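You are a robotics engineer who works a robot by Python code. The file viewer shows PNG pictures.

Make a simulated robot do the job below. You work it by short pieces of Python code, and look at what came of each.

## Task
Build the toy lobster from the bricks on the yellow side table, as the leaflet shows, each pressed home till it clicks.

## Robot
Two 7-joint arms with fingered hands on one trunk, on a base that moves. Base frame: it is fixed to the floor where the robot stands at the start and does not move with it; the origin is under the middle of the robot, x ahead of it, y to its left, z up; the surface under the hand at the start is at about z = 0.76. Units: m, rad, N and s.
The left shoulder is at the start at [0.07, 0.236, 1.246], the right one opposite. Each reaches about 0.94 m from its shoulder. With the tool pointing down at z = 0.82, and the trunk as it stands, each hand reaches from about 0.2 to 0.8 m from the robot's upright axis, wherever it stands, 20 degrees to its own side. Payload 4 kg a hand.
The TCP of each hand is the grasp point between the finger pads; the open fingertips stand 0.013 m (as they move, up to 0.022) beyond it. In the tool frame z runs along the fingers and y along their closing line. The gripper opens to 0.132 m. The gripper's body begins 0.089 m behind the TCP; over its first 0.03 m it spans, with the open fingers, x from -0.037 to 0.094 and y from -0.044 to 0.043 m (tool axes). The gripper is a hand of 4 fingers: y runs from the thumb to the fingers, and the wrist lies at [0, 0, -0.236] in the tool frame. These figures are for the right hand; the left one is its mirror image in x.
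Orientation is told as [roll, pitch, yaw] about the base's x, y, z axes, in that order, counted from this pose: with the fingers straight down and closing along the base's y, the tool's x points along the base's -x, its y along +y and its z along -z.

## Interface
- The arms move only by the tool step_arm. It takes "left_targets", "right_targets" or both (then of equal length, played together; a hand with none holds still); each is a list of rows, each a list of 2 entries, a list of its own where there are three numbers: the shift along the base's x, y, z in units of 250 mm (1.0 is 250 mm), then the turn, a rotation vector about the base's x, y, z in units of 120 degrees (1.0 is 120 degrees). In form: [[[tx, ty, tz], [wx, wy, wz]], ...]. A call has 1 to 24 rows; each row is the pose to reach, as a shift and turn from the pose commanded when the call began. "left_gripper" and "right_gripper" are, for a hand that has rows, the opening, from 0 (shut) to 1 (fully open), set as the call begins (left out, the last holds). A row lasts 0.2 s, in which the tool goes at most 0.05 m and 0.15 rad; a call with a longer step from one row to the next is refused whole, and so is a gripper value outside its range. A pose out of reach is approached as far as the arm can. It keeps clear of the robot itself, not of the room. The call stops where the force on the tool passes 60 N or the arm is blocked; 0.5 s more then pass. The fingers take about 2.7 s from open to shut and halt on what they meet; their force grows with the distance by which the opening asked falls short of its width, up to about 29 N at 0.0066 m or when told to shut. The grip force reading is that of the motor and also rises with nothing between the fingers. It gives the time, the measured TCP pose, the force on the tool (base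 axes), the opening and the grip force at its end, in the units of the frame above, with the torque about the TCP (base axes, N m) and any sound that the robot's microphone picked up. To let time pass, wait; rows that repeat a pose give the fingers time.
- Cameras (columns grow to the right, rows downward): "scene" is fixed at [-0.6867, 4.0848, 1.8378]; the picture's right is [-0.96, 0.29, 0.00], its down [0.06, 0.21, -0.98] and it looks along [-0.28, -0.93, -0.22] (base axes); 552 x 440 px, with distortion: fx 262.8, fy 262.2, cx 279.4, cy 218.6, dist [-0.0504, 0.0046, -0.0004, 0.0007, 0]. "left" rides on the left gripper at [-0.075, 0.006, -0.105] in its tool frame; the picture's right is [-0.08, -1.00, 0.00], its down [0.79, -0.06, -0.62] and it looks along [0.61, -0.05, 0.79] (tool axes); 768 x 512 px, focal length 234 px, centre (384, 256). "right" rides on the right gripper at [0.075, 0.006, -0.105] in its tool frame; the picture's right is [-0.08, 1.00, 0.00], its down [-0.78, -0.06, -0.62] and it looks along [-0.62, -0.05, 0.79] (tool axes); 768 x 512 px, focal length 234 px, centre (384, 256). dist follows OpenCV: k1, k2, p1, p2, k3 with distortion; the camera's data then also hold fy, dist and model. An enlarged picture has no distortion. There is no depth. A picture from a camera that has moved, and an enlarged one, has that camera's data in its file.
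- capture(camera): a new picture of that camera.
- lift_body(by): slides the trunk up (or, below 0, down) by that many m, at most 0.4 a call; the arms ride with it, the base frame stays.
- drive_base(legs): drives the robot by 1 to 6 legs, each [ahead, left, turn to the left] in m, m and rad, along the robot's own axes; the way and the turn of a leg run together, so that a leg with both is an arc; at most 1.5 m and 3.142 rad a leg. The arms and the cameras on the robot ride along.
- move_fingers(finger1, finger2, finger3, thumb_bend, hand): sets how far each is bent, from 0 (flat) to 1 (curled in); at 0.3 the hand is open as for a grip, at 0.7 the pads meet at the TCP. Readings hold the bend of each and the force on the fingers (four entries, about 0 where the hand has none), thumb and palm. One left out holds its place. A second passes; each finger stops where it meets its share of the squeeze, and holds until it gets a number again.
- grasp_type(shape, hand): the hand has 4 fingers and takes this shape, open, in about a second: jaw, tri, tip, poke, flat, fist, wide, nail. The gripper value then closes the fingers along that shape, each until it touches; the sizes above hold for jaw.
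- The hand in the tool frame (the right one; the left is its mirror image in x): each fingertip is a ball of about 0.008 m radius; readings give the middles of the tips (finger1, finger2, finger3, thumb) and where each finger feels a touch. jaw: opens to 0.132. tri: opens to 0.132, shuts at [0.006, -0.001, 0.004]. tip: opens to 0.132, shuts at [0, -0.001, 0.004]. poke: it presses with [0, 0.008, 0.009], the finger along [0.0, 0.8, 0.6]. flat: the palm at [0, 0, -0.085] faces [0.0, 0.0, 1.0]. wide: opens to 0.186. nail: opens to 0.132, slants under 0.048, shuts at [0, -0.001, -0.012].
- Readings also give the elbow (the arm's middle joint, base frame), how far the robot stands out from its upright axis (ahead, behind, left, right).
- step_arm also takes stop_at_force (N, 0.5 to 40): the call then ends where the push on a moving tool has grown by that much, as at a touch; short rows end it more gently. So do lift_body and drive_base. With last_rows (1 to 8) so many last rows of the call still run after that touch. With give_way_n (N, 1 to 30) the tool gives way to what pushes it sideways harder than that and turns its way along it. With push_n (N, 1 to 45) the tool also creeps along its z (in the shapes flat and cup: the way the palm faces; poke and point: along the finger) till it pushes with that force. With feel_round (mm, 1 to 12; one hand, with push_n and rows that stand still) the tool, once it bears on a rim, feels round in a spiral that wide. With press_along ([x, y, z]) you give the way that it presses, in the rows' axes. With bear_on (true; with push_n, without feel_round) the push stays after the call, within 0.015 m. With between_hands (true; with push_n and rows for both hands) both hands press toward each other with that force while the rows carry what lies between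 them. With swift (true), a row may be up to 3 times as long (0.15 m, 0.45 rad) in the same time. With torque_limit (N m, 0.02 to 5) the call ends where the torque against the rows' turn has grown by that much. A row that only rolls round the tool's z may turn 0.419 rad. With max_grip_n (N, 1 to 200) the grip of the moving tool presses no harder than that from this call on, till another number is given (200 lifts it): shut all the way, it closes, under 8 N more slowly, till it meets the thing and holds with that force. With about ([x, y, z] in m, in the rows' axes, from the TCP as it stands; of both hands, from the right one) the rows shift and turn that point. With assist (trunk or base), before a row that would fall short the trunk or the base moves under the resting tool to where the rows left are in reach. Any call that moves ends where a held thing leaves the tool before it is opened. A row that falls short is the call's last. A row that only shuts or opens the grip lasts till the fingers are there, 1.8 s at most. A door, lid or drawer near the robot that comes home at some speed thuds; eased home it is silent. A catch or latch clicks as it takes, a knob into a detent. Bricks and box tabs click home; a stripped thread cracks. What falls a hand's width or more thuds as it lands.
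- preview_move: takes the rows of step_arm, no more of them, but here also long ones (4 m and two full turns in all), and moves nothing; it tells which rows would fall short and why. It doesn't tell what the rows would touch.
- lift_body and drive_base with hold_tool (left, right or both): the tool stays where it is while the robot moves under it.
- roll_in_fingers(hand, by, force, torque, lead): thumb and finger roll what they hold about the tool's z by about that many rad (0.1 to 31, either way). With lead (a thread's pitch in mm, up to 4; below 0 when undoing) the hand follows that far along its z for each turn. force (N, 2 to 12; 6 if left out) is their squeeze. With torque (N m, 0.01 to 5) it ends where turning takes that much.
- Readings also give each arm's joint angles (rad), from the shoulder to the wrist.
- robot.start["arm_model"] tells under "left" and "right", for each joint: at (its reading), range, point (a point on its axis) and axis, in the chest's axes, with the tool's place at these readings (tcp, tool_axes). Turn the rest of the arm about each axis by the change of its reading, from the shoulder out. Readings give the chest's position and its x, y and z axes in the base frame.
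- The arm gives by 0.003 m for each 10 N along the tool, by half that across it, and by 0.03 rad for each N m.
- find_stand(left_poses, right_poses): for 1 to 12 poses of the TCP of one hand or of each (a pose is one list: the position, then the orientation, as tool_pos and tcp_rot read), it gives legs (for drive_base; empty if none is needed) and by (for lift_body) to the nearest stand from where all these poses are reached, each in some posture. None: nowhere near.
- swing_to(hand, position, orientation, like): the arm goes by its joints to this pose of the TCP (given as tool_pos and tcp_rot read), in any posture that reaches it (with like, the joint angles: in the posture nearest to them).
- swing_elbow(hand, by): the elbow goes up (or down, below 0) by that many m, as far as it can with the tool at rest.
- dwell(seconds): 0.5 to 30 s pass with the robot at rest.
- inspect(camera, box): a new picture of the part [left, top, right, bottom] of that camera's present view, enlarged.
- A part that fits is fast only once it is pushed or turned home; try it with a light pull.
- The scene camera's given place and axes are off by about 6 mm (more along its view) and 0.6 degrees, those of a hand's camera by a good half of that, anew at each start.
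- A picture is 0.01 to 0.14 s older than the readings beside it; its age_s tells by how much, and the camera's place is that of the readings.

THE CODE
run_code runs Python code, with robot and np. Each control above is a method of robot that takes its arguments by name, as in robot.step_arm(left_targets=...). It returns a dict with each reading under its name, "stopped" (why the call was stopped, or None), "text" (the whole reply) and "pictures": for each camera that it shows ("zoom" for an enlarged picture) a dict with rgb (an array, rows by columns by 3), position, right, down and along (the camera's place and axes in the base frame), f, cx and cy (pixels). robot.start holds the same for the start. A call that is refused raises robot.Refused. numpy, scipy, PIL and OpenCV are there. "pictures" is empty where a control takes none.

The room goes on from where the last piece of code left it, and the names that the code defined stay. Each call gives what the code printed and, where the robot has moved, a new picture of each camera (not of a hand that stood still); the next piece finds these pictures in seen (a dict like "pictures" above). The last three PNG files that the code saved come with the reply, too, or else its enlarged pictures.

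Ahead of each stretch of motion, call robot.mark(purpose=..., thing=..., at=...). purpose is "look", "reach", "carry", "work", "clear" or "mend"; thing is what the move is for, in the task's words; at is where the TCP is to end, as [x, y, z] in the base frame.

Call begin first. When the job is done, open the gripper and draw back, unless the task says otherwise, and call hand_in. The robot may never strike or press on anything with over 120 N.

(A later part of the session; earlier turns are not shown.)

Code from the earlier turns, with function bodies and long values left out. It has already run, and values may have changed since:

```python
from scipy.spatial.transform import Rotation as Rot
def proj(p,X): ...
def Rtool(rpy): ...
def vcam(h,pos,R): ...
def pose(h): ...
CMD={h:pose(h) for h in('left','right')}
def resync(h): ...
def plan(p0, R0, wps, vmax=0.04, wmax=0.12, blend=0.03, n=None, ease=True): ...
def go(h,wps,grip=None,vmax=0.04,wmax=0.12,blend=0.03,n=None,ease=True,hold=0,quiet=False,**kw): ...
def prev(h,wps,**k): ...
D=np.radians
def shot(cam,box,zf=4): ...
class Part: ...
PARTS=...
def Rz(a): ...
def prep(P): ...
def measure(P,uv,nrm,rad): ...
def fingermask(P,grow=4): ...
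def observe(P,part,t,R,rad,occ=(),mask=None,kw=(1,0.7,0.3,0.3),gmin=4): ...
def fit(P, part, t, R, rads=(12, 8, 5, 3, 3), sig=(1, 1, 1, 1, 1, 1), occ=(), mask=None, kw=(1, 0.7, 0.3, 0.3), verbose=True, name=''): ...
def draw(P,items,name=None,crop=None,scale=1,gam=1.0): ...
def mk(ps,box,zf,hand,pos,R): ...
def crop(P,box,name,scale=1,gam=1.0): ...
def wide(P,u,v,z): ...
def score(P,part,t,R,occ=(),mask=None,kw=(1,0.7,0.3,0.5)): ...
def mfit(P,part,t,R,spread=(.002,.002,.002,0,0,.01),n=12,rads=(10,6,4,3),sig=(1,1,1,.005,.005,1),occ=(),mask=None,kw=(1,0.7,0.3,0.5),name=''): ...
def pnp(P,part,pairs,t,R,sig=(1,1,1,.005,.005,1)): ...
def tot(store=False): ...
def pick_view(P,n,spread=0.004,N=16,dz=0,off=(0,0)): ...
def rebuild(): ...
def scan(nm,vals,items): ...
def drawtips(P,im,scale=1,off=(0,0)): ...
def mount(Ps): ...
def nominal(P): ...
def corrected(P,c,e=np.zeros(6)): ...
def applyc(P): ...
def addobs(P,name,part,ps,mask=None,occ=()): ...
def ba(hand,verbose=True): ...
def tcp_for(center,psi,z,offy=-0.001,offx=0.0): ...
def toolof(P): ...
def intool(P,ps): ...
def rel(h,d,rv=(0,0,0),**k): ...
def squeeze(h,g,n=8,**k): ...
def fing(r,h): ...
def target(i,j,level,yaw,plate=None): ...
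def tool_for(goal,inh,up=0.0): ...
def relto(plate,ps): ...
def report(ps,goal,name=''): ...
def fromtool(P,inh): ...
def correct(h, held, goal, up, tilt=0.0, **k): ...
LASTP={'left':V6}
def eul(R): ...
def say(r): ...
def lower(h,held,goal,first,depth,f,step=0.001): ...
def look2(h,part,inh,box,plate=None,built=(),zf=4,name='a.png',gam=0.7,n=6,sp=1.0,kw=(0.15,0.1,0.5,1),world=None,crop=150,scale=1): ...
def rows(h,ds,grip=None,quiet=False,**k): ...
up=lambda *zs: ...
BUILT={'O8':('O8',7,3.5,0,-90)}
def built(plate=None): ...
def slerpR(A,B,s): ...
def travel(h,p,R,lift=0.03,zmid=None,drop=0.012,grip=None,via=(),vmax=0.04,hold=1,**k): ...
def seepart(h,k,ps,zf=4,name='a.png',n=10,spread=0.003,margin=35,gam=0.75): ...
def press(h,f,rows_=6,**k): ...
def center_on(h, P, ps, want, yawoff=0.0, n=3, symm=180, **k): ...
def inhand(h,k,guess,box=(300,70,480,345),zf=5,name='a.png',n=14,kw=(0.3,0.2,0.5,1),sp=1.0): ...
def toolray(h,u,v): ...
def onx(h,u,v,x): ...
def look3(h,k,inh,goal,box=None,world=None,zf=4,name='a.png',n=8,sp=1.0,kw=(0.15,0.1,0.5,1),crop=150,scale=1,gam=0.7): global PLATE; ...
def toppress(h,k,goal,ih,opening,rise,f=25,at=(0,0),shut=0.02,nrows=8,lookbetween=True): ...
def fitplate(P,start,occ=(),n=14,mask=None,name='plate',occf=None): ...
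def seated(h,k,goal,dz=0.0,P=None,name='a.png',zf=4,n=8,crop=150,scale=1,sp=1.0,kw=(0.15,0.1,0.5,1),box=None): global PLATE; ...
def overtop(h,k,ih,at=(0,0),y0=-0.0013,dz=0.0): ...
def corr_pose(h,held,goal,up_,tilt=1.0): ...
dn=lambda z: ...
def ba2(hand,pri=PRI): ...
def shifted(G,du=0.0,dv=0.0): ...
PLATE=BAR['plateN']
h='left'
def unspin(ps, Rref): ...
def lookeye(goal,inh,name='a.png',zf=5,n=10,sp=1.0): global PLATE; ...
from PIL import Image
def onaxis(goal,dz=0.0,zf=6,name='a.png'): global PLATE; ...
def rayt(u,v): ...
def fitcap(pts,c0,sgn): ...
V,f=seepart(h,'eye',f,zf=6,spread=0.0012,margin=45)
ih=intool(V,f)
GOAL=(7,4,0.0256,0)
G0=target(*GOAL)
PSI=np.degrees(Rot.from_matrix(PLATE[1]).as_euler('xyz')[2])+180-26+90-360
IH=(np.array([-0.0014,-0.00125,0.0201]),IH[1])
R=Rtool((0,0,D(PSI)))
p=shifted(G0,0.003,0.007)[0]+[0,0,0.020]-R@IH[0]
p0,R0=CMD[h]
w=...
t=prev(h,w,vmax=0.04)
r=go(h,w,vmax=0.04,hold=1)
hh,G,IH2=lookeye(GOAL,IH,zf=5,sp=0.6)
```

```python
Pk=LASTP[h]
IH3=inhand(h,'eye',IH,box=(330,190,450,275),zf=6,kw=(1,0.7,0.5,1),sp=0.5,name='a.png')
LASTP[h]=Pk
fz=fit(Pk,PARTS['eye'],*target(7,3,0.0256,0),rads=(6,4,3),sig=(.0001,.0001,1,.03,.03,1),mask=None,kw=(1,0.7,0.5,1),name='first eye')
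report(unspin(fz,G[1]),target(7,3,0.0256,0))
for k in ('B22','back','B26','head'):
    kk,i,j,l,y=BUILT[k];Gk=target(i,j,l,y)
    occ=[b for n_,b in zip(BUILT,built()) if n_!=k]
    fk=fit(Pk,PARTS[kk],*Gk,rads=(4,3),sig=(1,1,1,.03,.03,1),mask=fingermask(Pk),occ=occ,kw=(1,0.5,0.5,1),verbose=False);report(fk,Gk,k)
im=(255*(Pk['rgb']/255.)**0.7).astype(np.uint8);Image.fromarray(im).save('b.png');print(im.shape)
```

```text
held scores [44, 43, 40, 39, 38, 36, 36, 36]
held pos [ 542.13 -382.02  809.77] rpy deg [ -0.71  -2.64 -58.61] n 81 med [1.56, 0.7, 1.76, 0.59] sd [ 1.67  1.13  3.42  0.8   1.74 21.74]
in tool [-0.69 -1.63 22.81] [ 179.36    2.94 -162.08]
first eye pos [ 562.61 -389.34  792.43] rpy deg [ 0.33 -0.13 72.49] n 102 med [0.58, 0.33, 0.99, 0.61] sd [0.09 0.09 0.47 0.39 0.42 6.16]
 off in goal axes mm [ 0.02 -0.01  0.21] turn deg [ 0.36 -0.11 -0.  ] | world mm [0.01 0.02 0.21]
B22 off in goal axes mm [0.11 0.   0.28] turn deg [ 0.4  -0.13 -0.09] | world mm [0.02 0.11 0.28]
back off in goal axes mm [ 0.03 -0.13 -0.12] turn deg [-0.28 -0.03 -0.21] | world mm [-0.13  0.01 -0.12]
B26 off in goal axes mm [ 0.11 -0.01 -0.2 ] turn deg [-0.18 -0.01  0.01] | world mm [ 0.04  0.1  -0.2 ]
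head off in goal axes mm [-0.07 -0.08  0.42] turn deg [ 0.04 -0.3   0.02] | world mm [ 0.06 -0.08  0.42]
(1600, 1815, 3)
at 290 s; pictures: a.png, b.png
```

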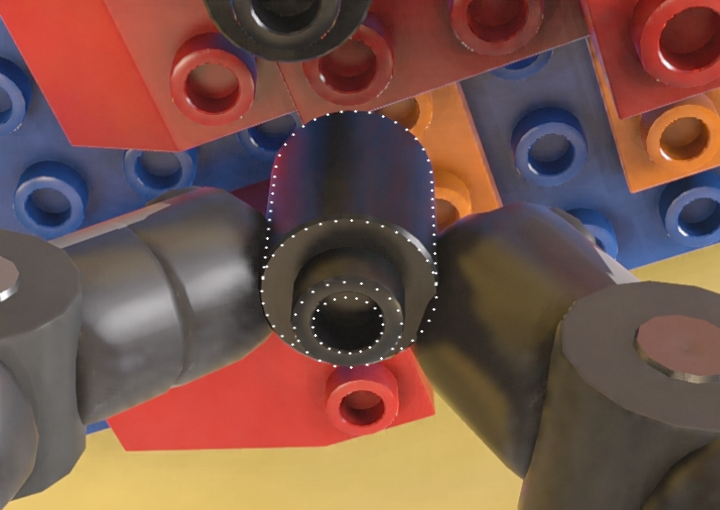

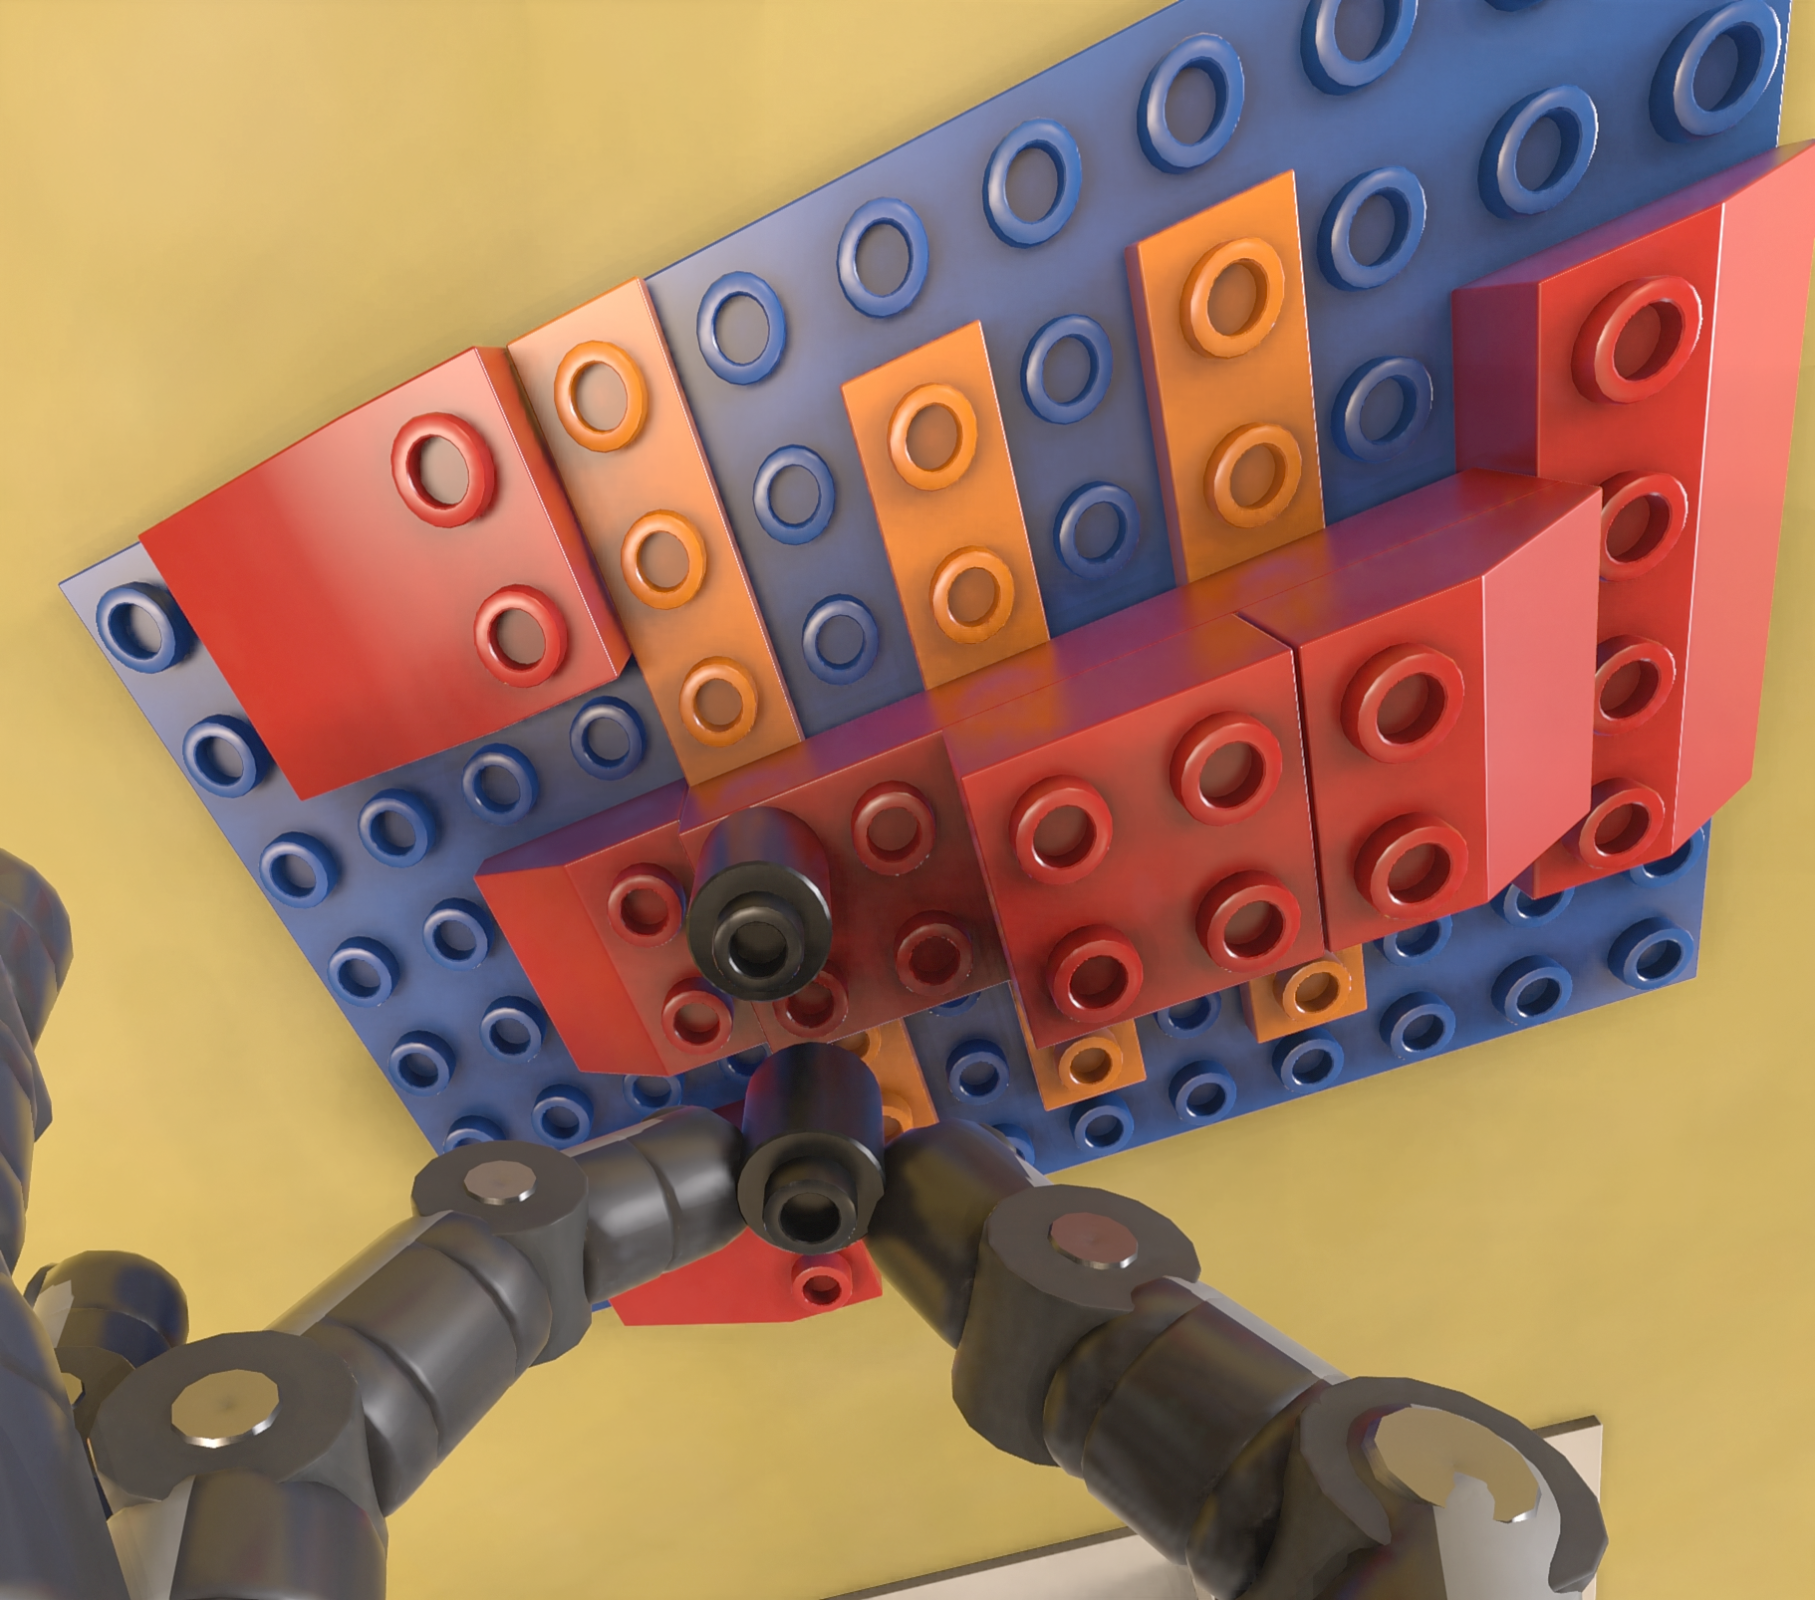

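```python
IH=(np.array([-0.00175,-0.00155,0.0205]),IH2[1])
hh=unspin(fromtool(Pk,IH),G[1]);report(hh,G)
r=correct(h,hh,shifted(G,0.0,0.0008),0.0075,tilt=0.0,n=4,hold=1)
def plateonly(goal,inh,zf=5):
    global PLATE
    C=vcam(h,*pose(h));uv=proj(C,PARTS['plate'].verts@PLATE[1].T+PLATE[0]);lo=np.maximum(uv.min(0)-12,[100,0]);hi=np.minimum(uv.max(0)+12,[700,400])
    P=applyc(shot(h,[min(lo[0],310),min(lo[1],150),max(hi[0],470),max(hi[1],290)],zf));LASTP[h]=P
    hh=fromtool(P,inh);PLATE=fitplate(P,PLATE,[(PARTS['eye'],*hh)]+built());G=target(*goal);hh=unspin(hh,G[1]);report(hh,G,'held')
    draw(P,[(PARTS['eye'],*hh,(255,255,255)),(PARTS['eye'],*target(7,3,0.0256,0))],'a.png',gam=0.55,crop=170,scale=1.6)
    return hh,G
hh,G=plateonly(GOAL,IH)
fing(r,h)
```

```text
off in goal axes mm [ 1.44  4.65 19.86] turn deg [-0.44  1.67 -0.  ] | world mm [-4.14  2.59 19.86]
shift mm [  3.36  -2.38 -12.36] turn deg [ 0. -0.  0.]
t=291.6 stopped=None
 left pos [0.5449, -0.3795, 0.8185] rot [0.004, 0.007, -0.72] F [-0.4, 0.8, -0.1] M [0.01, 0.01, 0.03] w 0.0108 ff 6.2 q [1.541, 0.129, -1.946, 1.501, -1.194, -0.003, -2.136]
plate scores [(507, 0.47), (507, 0.47)]
plate pos [ 549.71 -410.42  759.8 ] rpy deg [-0.14 -0.08 75.11] n 994 med [1.47, None, 0.4, 0.5] sd [0.03 0.03 0.05 0.07 0.06 0.02]
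held off in goal axes mm [0.77 1.5  7.26] turn deg [-0.37  1.59  0.  ] | world mm [-1.27  1.13  7.26]
[[-0.0231, 0.0788, 0.0046], [-0.0004, 0.0129, 0.0052], [0.0235, 0.078, 0.0042], [0.0001, -0.0149, 0.0033]] [0.0, 5.9, 0.0, 0.1, 6.1, 0.1] [None, [-0.0013, 0.0066, 0.0055], None, [-0.0012, -0.0084, 0.0028]] [0.25, 0.67, 0.26, 0.66]
at 292 s; pictures: scene, left, a.png
```

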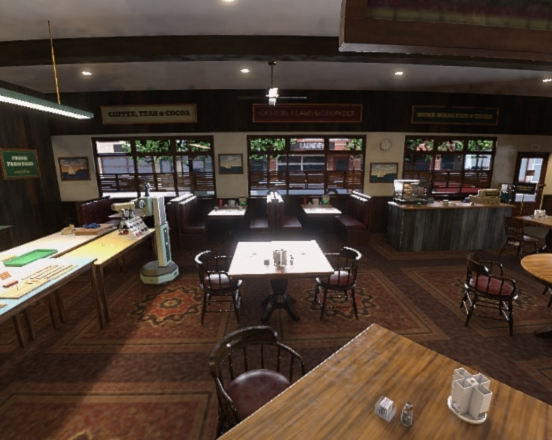

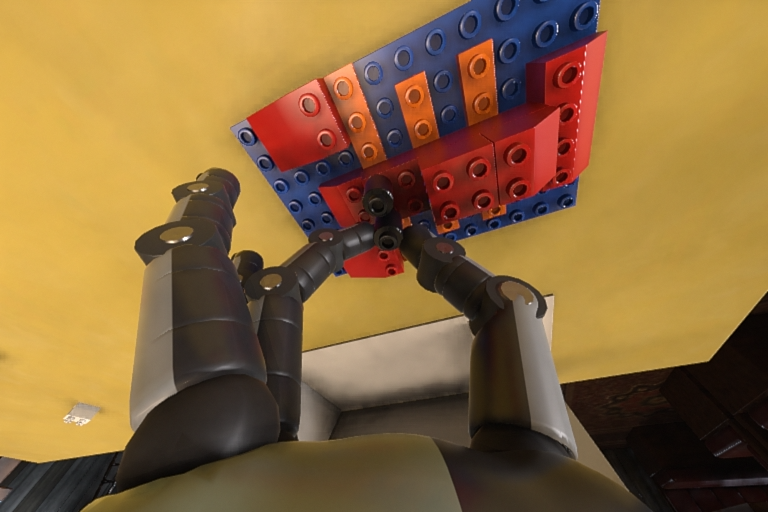

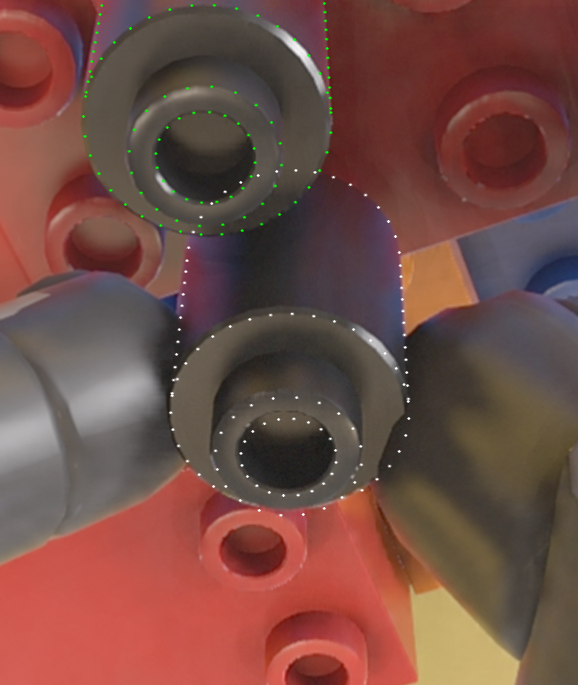

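```python
robot.mark(purpose='work',thing='press the second eye home',at=[float(x) for x in CMD[h][0]+(G[0]-hh[0])])
r=lower(h,hh,shifted(G,-0.0001,0.0001),0.007,-0.001,3)
hh,G=plateonly(GOAL,IH)
```

```text
shift [ 1.15 -1.2  -0.26] rows 9
t=293.9 stopped=stopped in row 9 (left hand): the force on the tool changed by as much as was asked; the commanded pose now lies on the row's line, as far along as the tool got
 left pos [0.5458, -0.3797, 0.8145] rot [0.004, 0.006, -0.718] F [-0.2, -1.1, -0.3] M [-0.02, 0.02, 0.01] w 0.0109 ff 5.9 q [1.532, 0.124, -1.953, 1.485, -1.187, -0.007, -2.145]
[[-0.0231, 0.0788, 0.0046], [-0.0004, 0.0129, 0.0052], [0.0235, 0.078, 0.0042], [0.0001, -0.0149, 0.0033]] [0.0, 6.3, 0.0, 0.1, 6.3, 0.0] [None, [-0.0012, 0.0061, 0.0048], None, [-0.0013, -0.007, 0.003]] [0.25, 0.67, 0.26, 0.66]
plate scores [(488, 0.51), (479, 0.57)]
plate pos [ 548.93 -410.83  759.58] rpy deg [ 3.00e-02 -2.00e-02  7.49e+01] n 981 med [1.47, None, 0.48, 0.48] sd [0.03 0.03 0.05 0.06 0.06 0.02]
held off in goal axes mm [0.11 0.5  1.84] turn deg [-0.38  1.6  -0.  ] | world mm [-0.46  0.23  1.84]
at 294 s; pictures: scene, left, a.png
```

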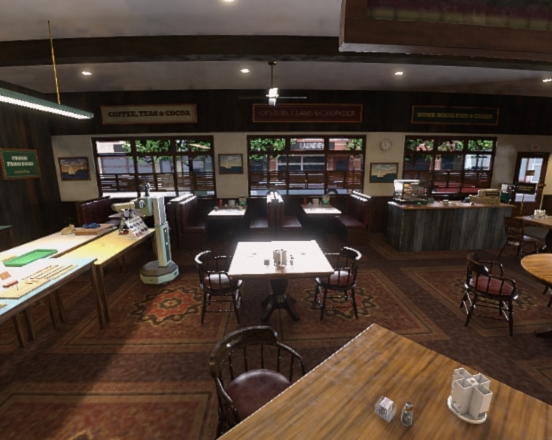

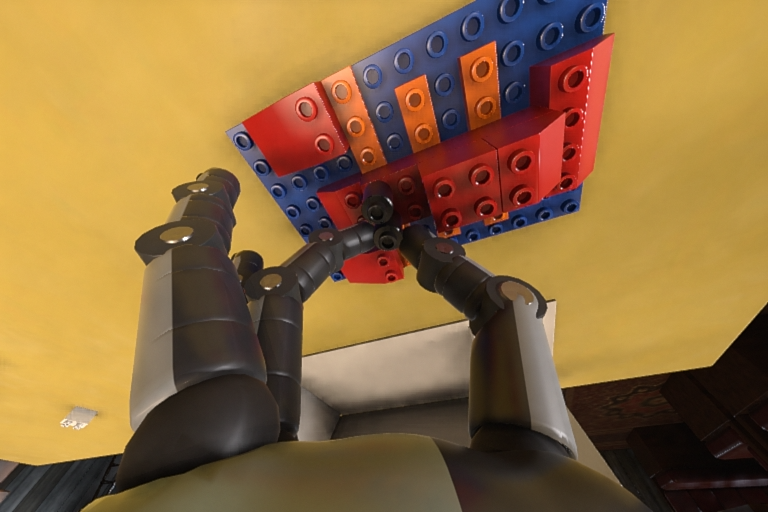

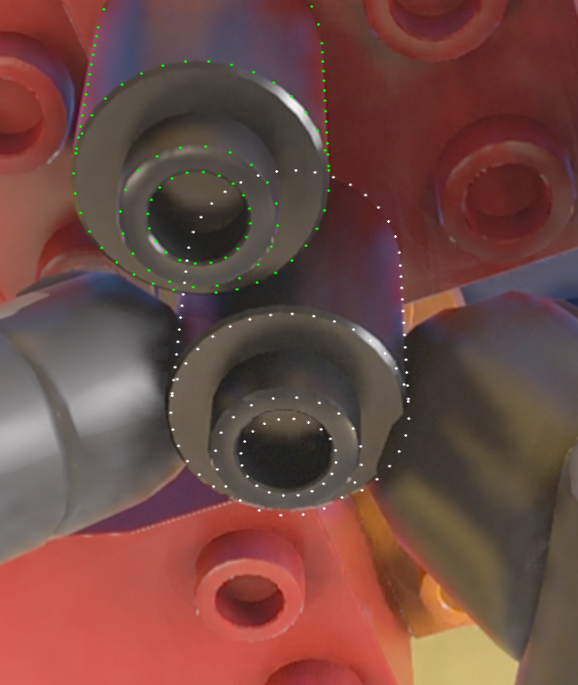

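```python
r=press(h,9,8,press_along=[0,0,-1])
fz,G=onaxis(GOAL)
```

```text
t=295.6 stopped=None
 left pos [0.5473, -0.3798, 0.8092] rot [0.001, 0.004, -0.718] F [-3.4, 1.2, 8.8] M [-0.02, 0.01, 0.0] w 0.012 ff 7.0 q [1.524, 0.12, -1.958, 1.473, -1.178, -0.01, -2.154]
  mean F [-0.9, 0.57, 5.7]
  >> heard: click
[[-0.0231, 0.0788, 0.0046], [-0.0003, 0.0114, 0.0048], [0.0235, 0.078, 0.0042], [0.0001, -0.0149, 0.0033]] [0.0, 7.9, 0.1, 0.0, 9.1, 0.0] [None, [-0.001, 0.0066, 0.0051], None, [-0.0024, -0.0089, 0.0025]] [0.25, 0.68, 0.26, 0.66]
plate scores [(439, 0.57), (438, 0.58)]
plate pos [ 549.3  -410.6   759.94] rpy deg [-3.000e-02 -1.400e-01  7.502e+01] n 937 med [2.12, None, 0.49, 0.55] sd [0.02 0.02 0.04 0.05 0.05 0.02]
[28, 21, 14, 10]
eye off in goal axes mm [-0.02  0.01  0.03] turn deg [ 0.28 -0.07  0.  ] | world mm [-0.01 -0.02  0.03]
at 296 s; pictures: scene, left, a.png
```

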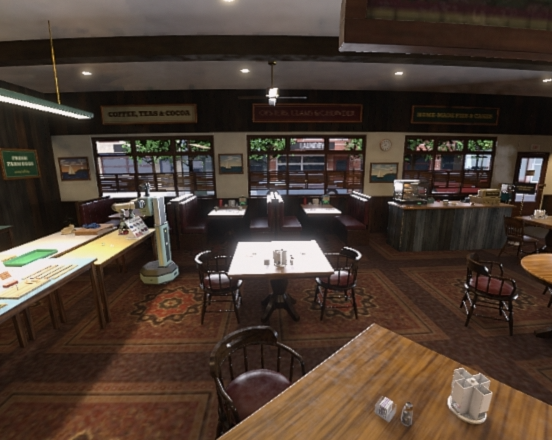

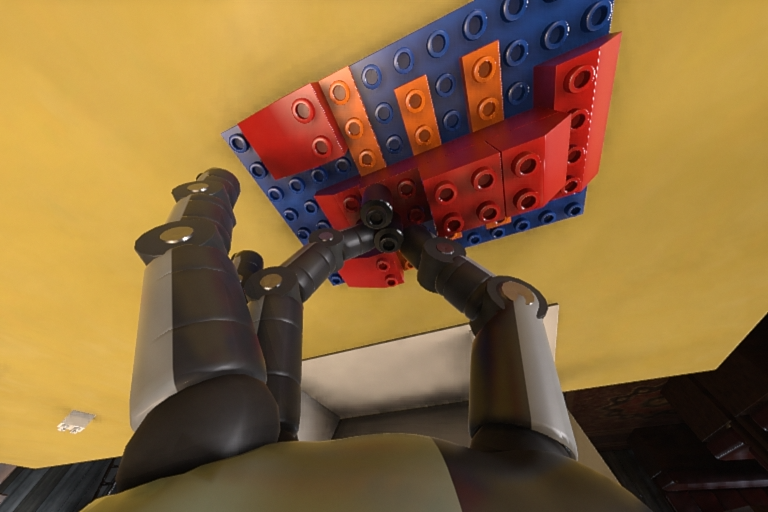

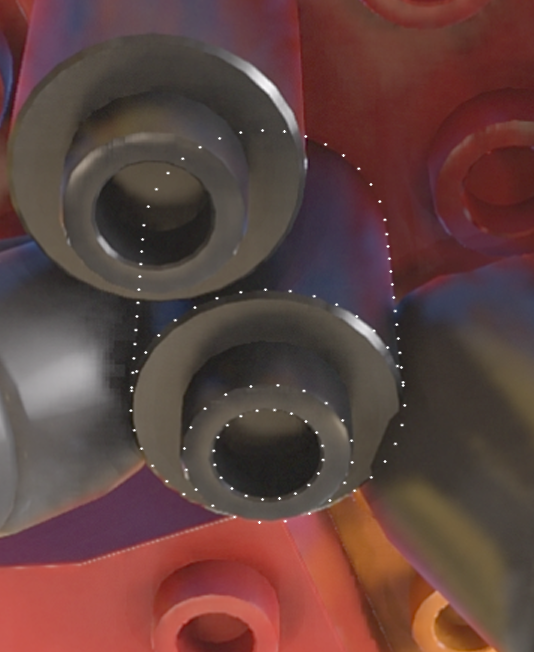

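```python
BUILT['eyeN']=('eye',7,4,0.0256,0)
ex=CMD[h][1][:,0]*[1,1,0]
ds=[ex*a*1e-3+np.array([0,0,z*1e-3]) for a,z in ((0.5,2),(1.2,3.3),(2.3,4.5),(3.2,7),(4,13),(4,24),(4,36))]
robot.mark(purpose='clear',thing='second black eye',at=[float(x) for x in CMD[h][0]+ds[-1]])
r=rows(h,ds,grip=0.14);resync(h)
def checkall(cam,zf=5,name='b.png'):
    global PLATE
    C=vcam(cam,*pose(cam));uv=proj(C,PARTS['plate'].verts@PLATE[1].T+PLATE[0]);lo=np.maximum(uv.min(0)-25,[0,0]);hi=np.minimum(uv.max(0)+35,[768,512])
    P=applyc(shot(cam,[lo[0],lo[1],hi[0],hi[1]],zf));LASTP[cam]=P
    pp=fitplate(P,PLATE,built())
    if cam=='left': PLATE=pp
    fm=fingermask(P)
    for k,(kk,i,j,l,y) in BUILT.items():
        Gk=target(i,j,l,y,pp);occ=[b for n_,b in zip(BUILT,built(pp)) if n_!=k]
        try:
            fk=fit(P,PARTS[kk],*Gk,rads=(6,4,3),sig=(.0001,.0001,1,.03,.03,1 if kk=='eye' else .002),mask=fm if kk!='eye' else None,occ=occ,kw=(1,0.5,0.5,1),verbose=False)
            report(unspin(fk,Gk[1]) if kk=='eye' else fk,Gk,k)
        except Exception as e: print(k,e)
    Image.fromarray((255*(P['rgb']/255.)**0.7).astype(np.uint8)).save(name)
    return P
Pk=checkall('left')
```

```text
t=297.5 stopped=None
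 left pos [0.5438, -0.3773, 0.8407] rot [0.002, 0.006, -0.717] F [0.0, 0.3, -0.2] M [0.01, 0.0, -0.02] w 0.0186 ff 0.1 q [1.576, 0.147, -1.92, 1.546, -1.227, 0.014, -2.112]
[[-0.0238, 0.1024, -0.0102], [-0.0001, 0.017, 0.005], [0.0226, 0.101, -0.0124], [-0.0001, -0.0193, 0.0031]] [0.0, 0.0, 0.0, 0.1, 0.0, 0.0] None [0.01, 0.64, 0.01, 0.64]
plate scores [(610, 0.42), (609, 0.42)]
plate pos [ 549.53 -410.57  758.43] rpy deg [-3.0e-02  3.0e-02  7.5e+01] n 1140 med [1.13, None, 0.37, 0.43] sd [0.03 0.03 0.06 0.08 0.07 0.02]
O8 off in goal axes mm [-0.05 -0.   -0.18] turn deg [0.18 0.18 0.  ] | world mm [-0.05  0.01 -0.18]
O6a off in goal axes mm [0.05 0.01 0.17] turn deg [-0.08 -0.32 -0.03] | world mm [-0.05 -0.    0.17]
O6b off in goal axes mm [0.01 0.   0.18] turn deg [ 0.12 -0.31 -0.  ] | world mm [-0.01 -0.    0.18]
tail off in goal axes mm [-0.    0.01 -0.09] turn deg [-0.02  0.01 -0.05] | world mm [ 0.01 -0.   -0.09]
B26 off in goal axes mm [ 0.02 -0.01 -0.29] turn deg [-0.22  0.12  0.01] | world mm [ 0.02  0.02 -0.29]
head off in goal axes mm [ 0.   -0.02  0.23] turn deg [ 0.1  -0.35  0.  ] | world mm [ 0.02 -0.    0.23]
clawF off in goal axes mm [-0.01  0.02  0.03] turn deg [-0.08 -0.3  -0.01] | world mm [-0.02 -0.01  0.03]
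clawN off in goal axes mm [-0.01  0.01 -0.1 ] turn deg [ 0.08 -0.06 -0.  ] | world mm [-0.02 -0.01 -0.1 ]
back off in goal axes mm [-0.01 -0.02 -0.06] turn deg [-0.19  0.05 -0.02] | world mm [-0.02  0.01 -0.06]
B22 off in goal axes mm [0.04 0.   0.21] turn deg [ 0.4 -0.  -0. ] | world mm [0.01 0.04 0.21]
eyeF off in goal axes mm [ 0.01 -0.   -0.33] turn deg [-0.06  0.05 -0.  ] | world mm [ 0.01  0.01 -0.33]
eyeN off in goal axes mm [ 0.01 -0.    0.04] turn deg [ 0.28 -0.07  0.  ] | world mm [0.01 0.01 0.04]
at 297 s; pictures: scene, left, b.png
```

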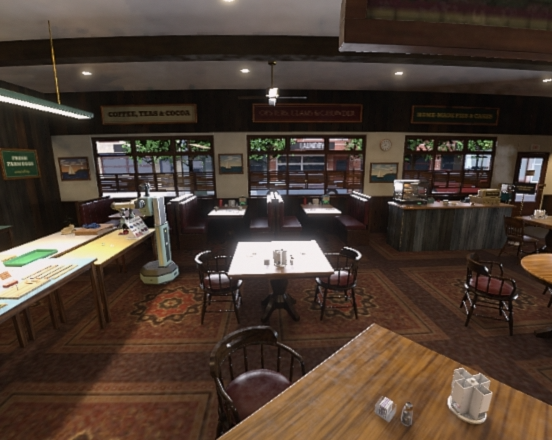

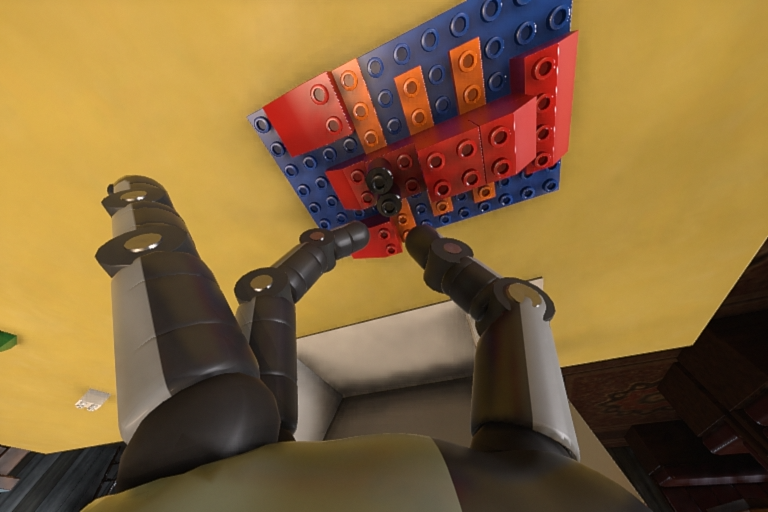

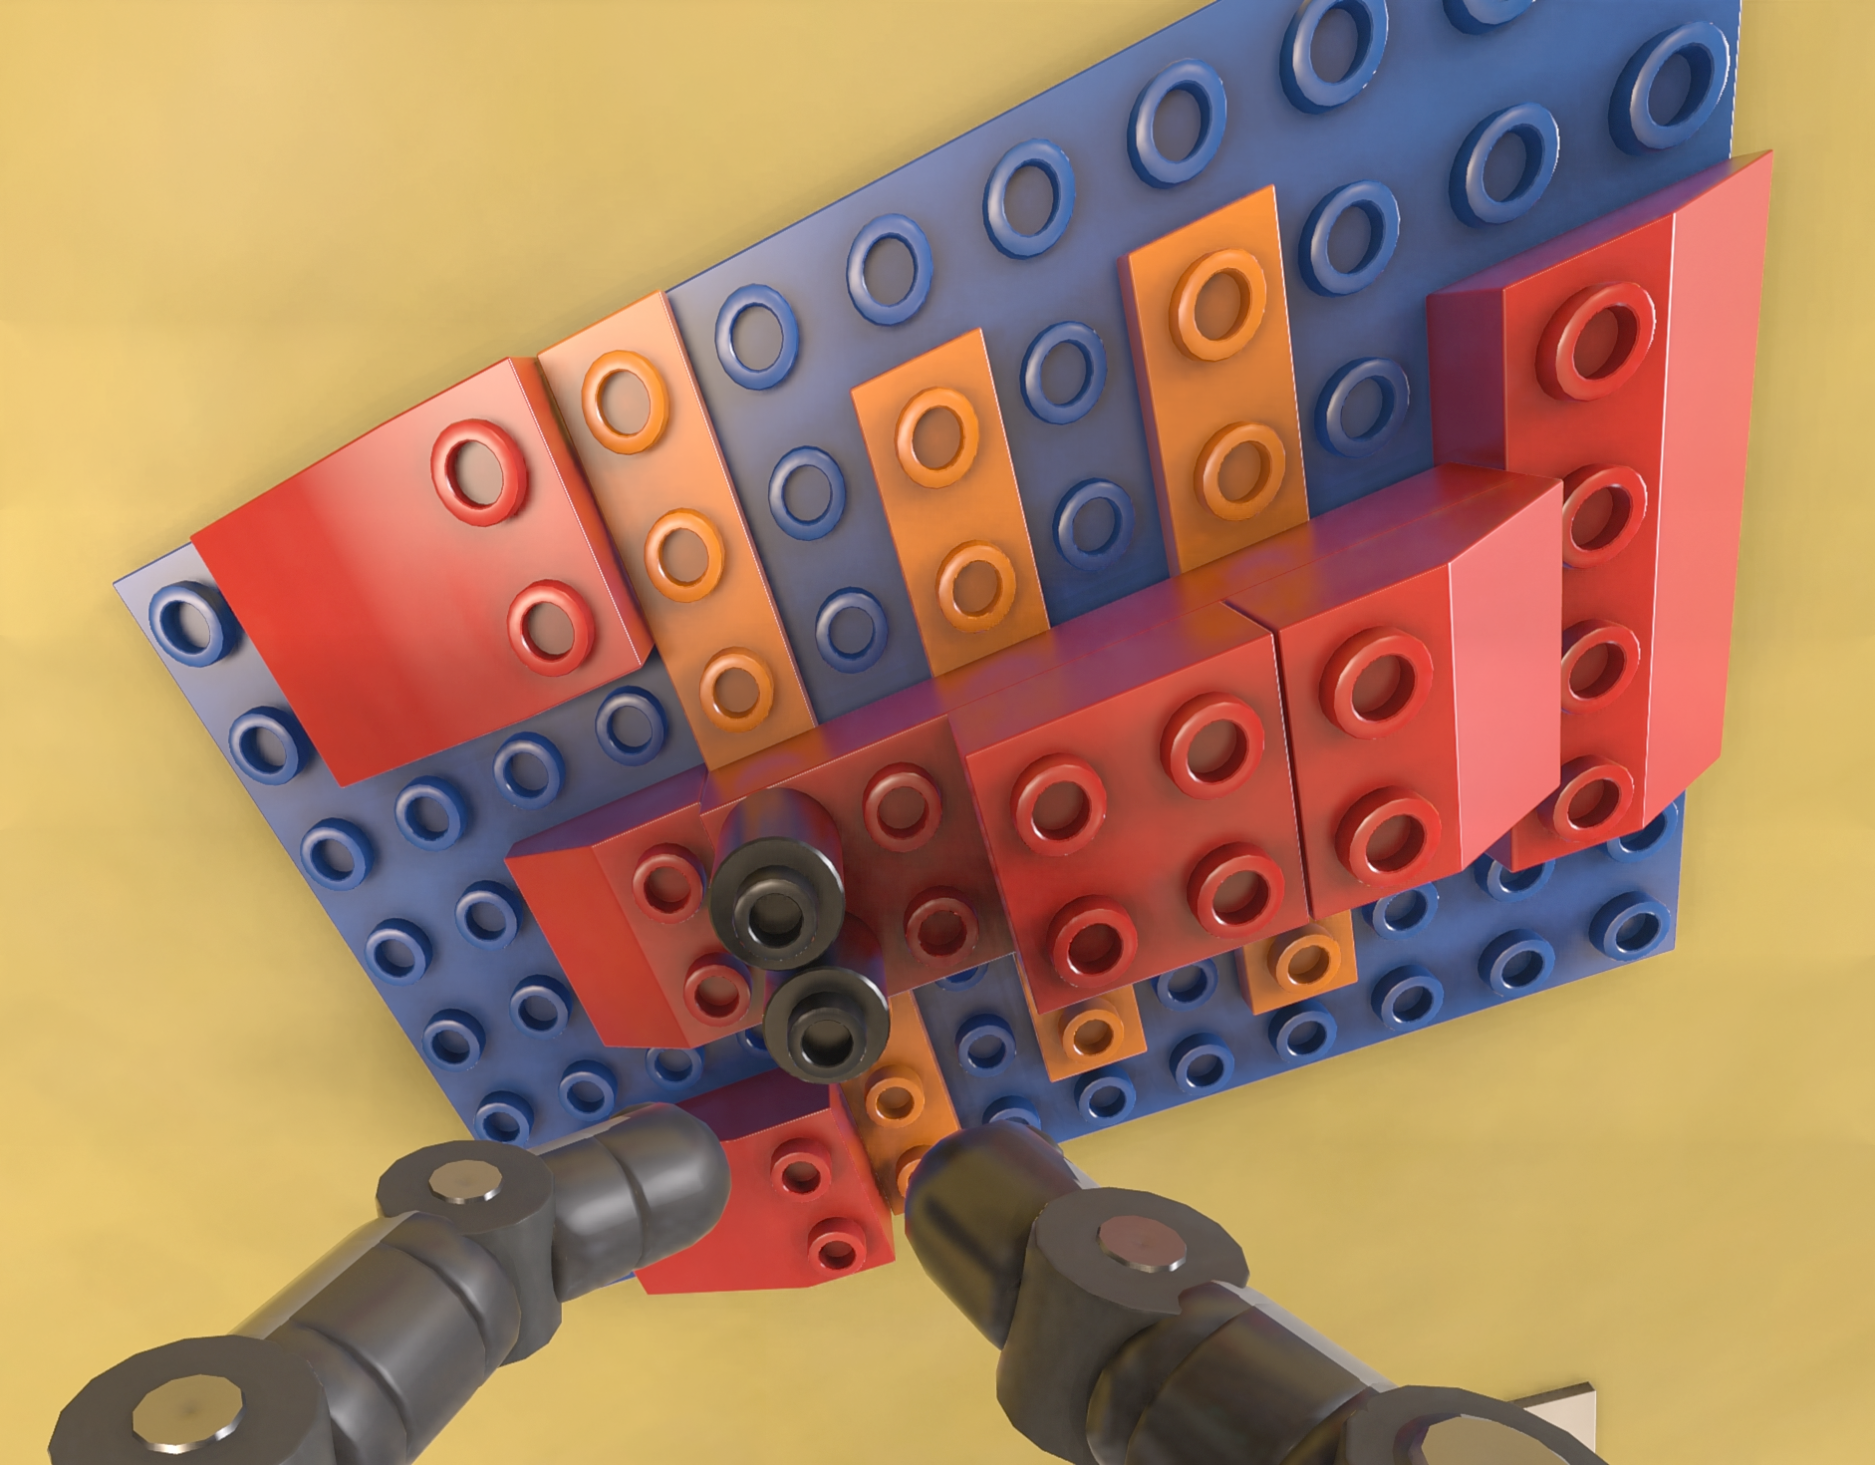

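```python
p0,R0=CMD[h]
pe=np.array([0.565,-0.335,0.945])
w=[(p0+[0.002,0.004,0.035],R0),(pe,R0)]
t=prev(h,w,vmax=0.04);print(t[:60]);assert t.startswith('every')
robot.mark(purpose='clear',thing='finished lobster',at=[float(x) for x in pe])
r=go(h,w,grip=1.0,vmax=0.035,hold=0);say(r);fing(r,h)
print(r['right_grip_width'],r['right_tool_pos'])
import os,glob
print([(f,os.path.getsize(f)) for f in sorted(glob.glob('*.png'),key=os.path.getmtime)])
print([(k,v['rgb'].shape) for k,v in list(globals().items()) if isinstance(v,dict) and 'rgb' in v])
```

```text
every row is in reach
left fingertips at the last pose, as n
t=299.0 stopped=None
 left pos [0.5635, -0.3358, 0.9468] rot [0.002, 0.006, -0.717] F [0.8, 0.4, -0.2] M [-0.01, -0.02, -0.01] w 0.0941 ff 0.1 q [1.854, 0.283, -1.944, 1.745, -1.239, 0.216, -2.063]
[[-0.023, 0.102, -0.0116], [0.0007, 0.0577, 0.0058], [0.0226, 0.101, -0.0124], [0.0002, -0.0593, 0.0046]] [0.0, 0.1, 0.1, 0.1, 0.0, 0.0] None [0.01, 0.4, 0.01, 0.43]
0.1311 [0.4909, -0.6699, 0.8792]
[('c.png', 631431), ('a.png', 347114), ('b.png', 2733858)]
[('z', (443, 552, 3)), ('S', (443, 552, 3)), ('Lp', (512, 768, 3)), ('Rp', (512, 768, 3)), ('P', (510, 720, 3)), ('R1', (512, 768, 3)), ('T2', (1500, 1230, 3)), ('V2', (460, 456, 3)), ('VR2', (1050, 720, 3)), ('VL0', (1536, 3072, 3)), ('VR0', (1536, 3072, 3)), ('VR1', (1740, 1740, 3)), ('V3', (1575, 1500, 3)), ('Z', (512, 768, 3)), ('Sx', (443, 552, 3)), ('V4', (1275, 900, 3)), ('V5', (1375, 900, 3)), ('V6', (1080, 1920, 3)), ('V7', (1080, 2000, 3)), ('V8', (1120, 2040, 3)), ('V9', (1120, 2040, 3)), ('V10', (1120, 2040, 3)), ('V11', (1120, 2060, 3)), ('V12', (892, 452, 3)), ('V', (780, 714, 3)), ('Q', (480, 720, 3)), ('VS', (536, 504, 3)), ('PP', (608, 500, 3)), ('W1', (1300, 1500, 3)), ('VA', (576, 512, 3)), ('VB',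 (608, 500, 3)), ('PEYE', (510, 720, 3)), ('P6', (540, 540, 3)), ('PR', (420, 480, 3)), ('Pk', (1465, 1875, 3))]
at 299 s; pictures: scene, left
```

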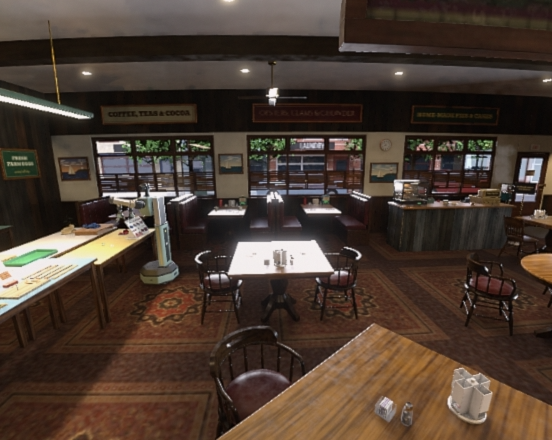

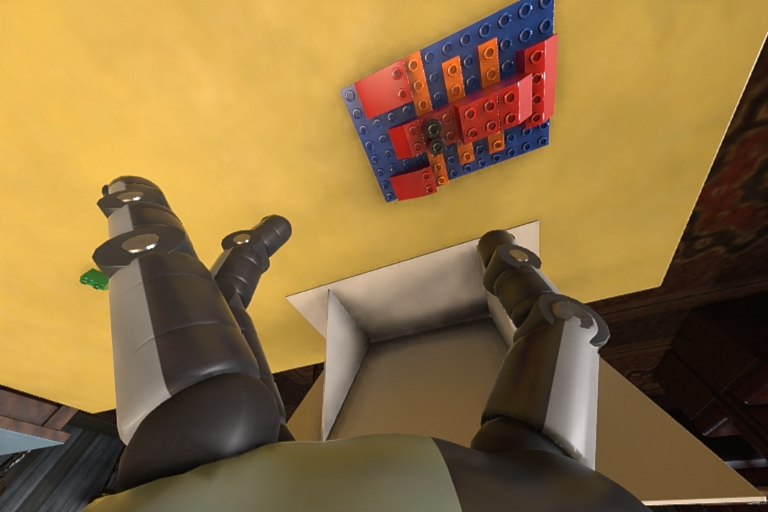

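```python
ims=[]
for k in ('VL0','VR0','VR1','T2','V3','Z'):
    im=Image.fromarray(globals()[k]['rgb']);im.thumbnail((640,420));ims.append(im)
M=Image.new('RGB',(1920,840))
for i,im in enumerate(ims): M.paste(im,((i%3)*640,(i//3)*420))
M.save('a.png')
Pk=checkall('left',zf=6,name='b.png')
```

```text
plate scores [(826, 0.37), (356, 1.09)]
plate pos [ 548.39 -409.31  760.  ] rpy deg [-6.000e-02 -1.000e-01  7.497e+01] n 1513 med [0.82, None, 0.4, 0.35] sd [0.04 0.03 0.11 0.1  0.09 0.02]
O8 off in goal axes mm [-0.   -0.06  0.05] turn deg [ 0.16  0.08 -0.  ] | world mm [-0.02 -0.06  0.05]
O6a off in goal axes mm [ 0.02 -0.01  0.34] turn deg [-0.09 -0.25 -0.01] | world mm [-0.01  0.02  0.34]
O6b off in goal axes mm [-0.   -0.    0.24] turn deg [ 0.12 -0.26 -0.01] | world mm [0.   0.   0.24]
tail off in goal axes mm [ 0.    0.01 -0.09] turn deg [ 0.01  0.01 -0.03] | world mm [ 0.01 -0.   -0.09]
B26 off in goal axes mm [ 0.   -0.01 -0.43] turn deg [-0.15 -0.06  0.  ] | world mm [ 0.01  0.   -0.43]
head off in goal axes mm [ 0.01 -0.03  0.47] turn deg [ 0.24 -0.28 -0.  ] | world mm [ 0.03 -0.    0.47]
clawF off in goal axes mm [-0.    0.03  0.09] turn deg [-0.2  -0.46  0.01] | world mm [-0.03  0.    0.09]
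clawN off in goal axes mm [0.02 0.   0.03] turn deg [ 0.08 -0.24 -0.  ] | world mm [0.   0.02 0.03]
back off in goal axes mm [ 0.   -0.01 -0.  ] turn deg [-0.16  0.06 -0.02] | world mm [-0.01 -0.   -0.  ]
B22 off in goal axes mm [-0.   -0.01  0.33] turn deg [ 0.39  0.15 -0.01] | world mm [ 0.   -0.    0.33]
eyeF off in goal axes mm [-0.   -0.   -0.09] turn deg [ 0.17 -0.17  0.  ] | world mm [ 0.   -0.   -0.09]
eyeN off in goal axes mm [-0.   -0.01  0.19] turn deg [ 0.39 -0.14 -0.  ] | world mm [ 0.   -0.    0.19]
at 300 s; pictures: a.png, b.png
```

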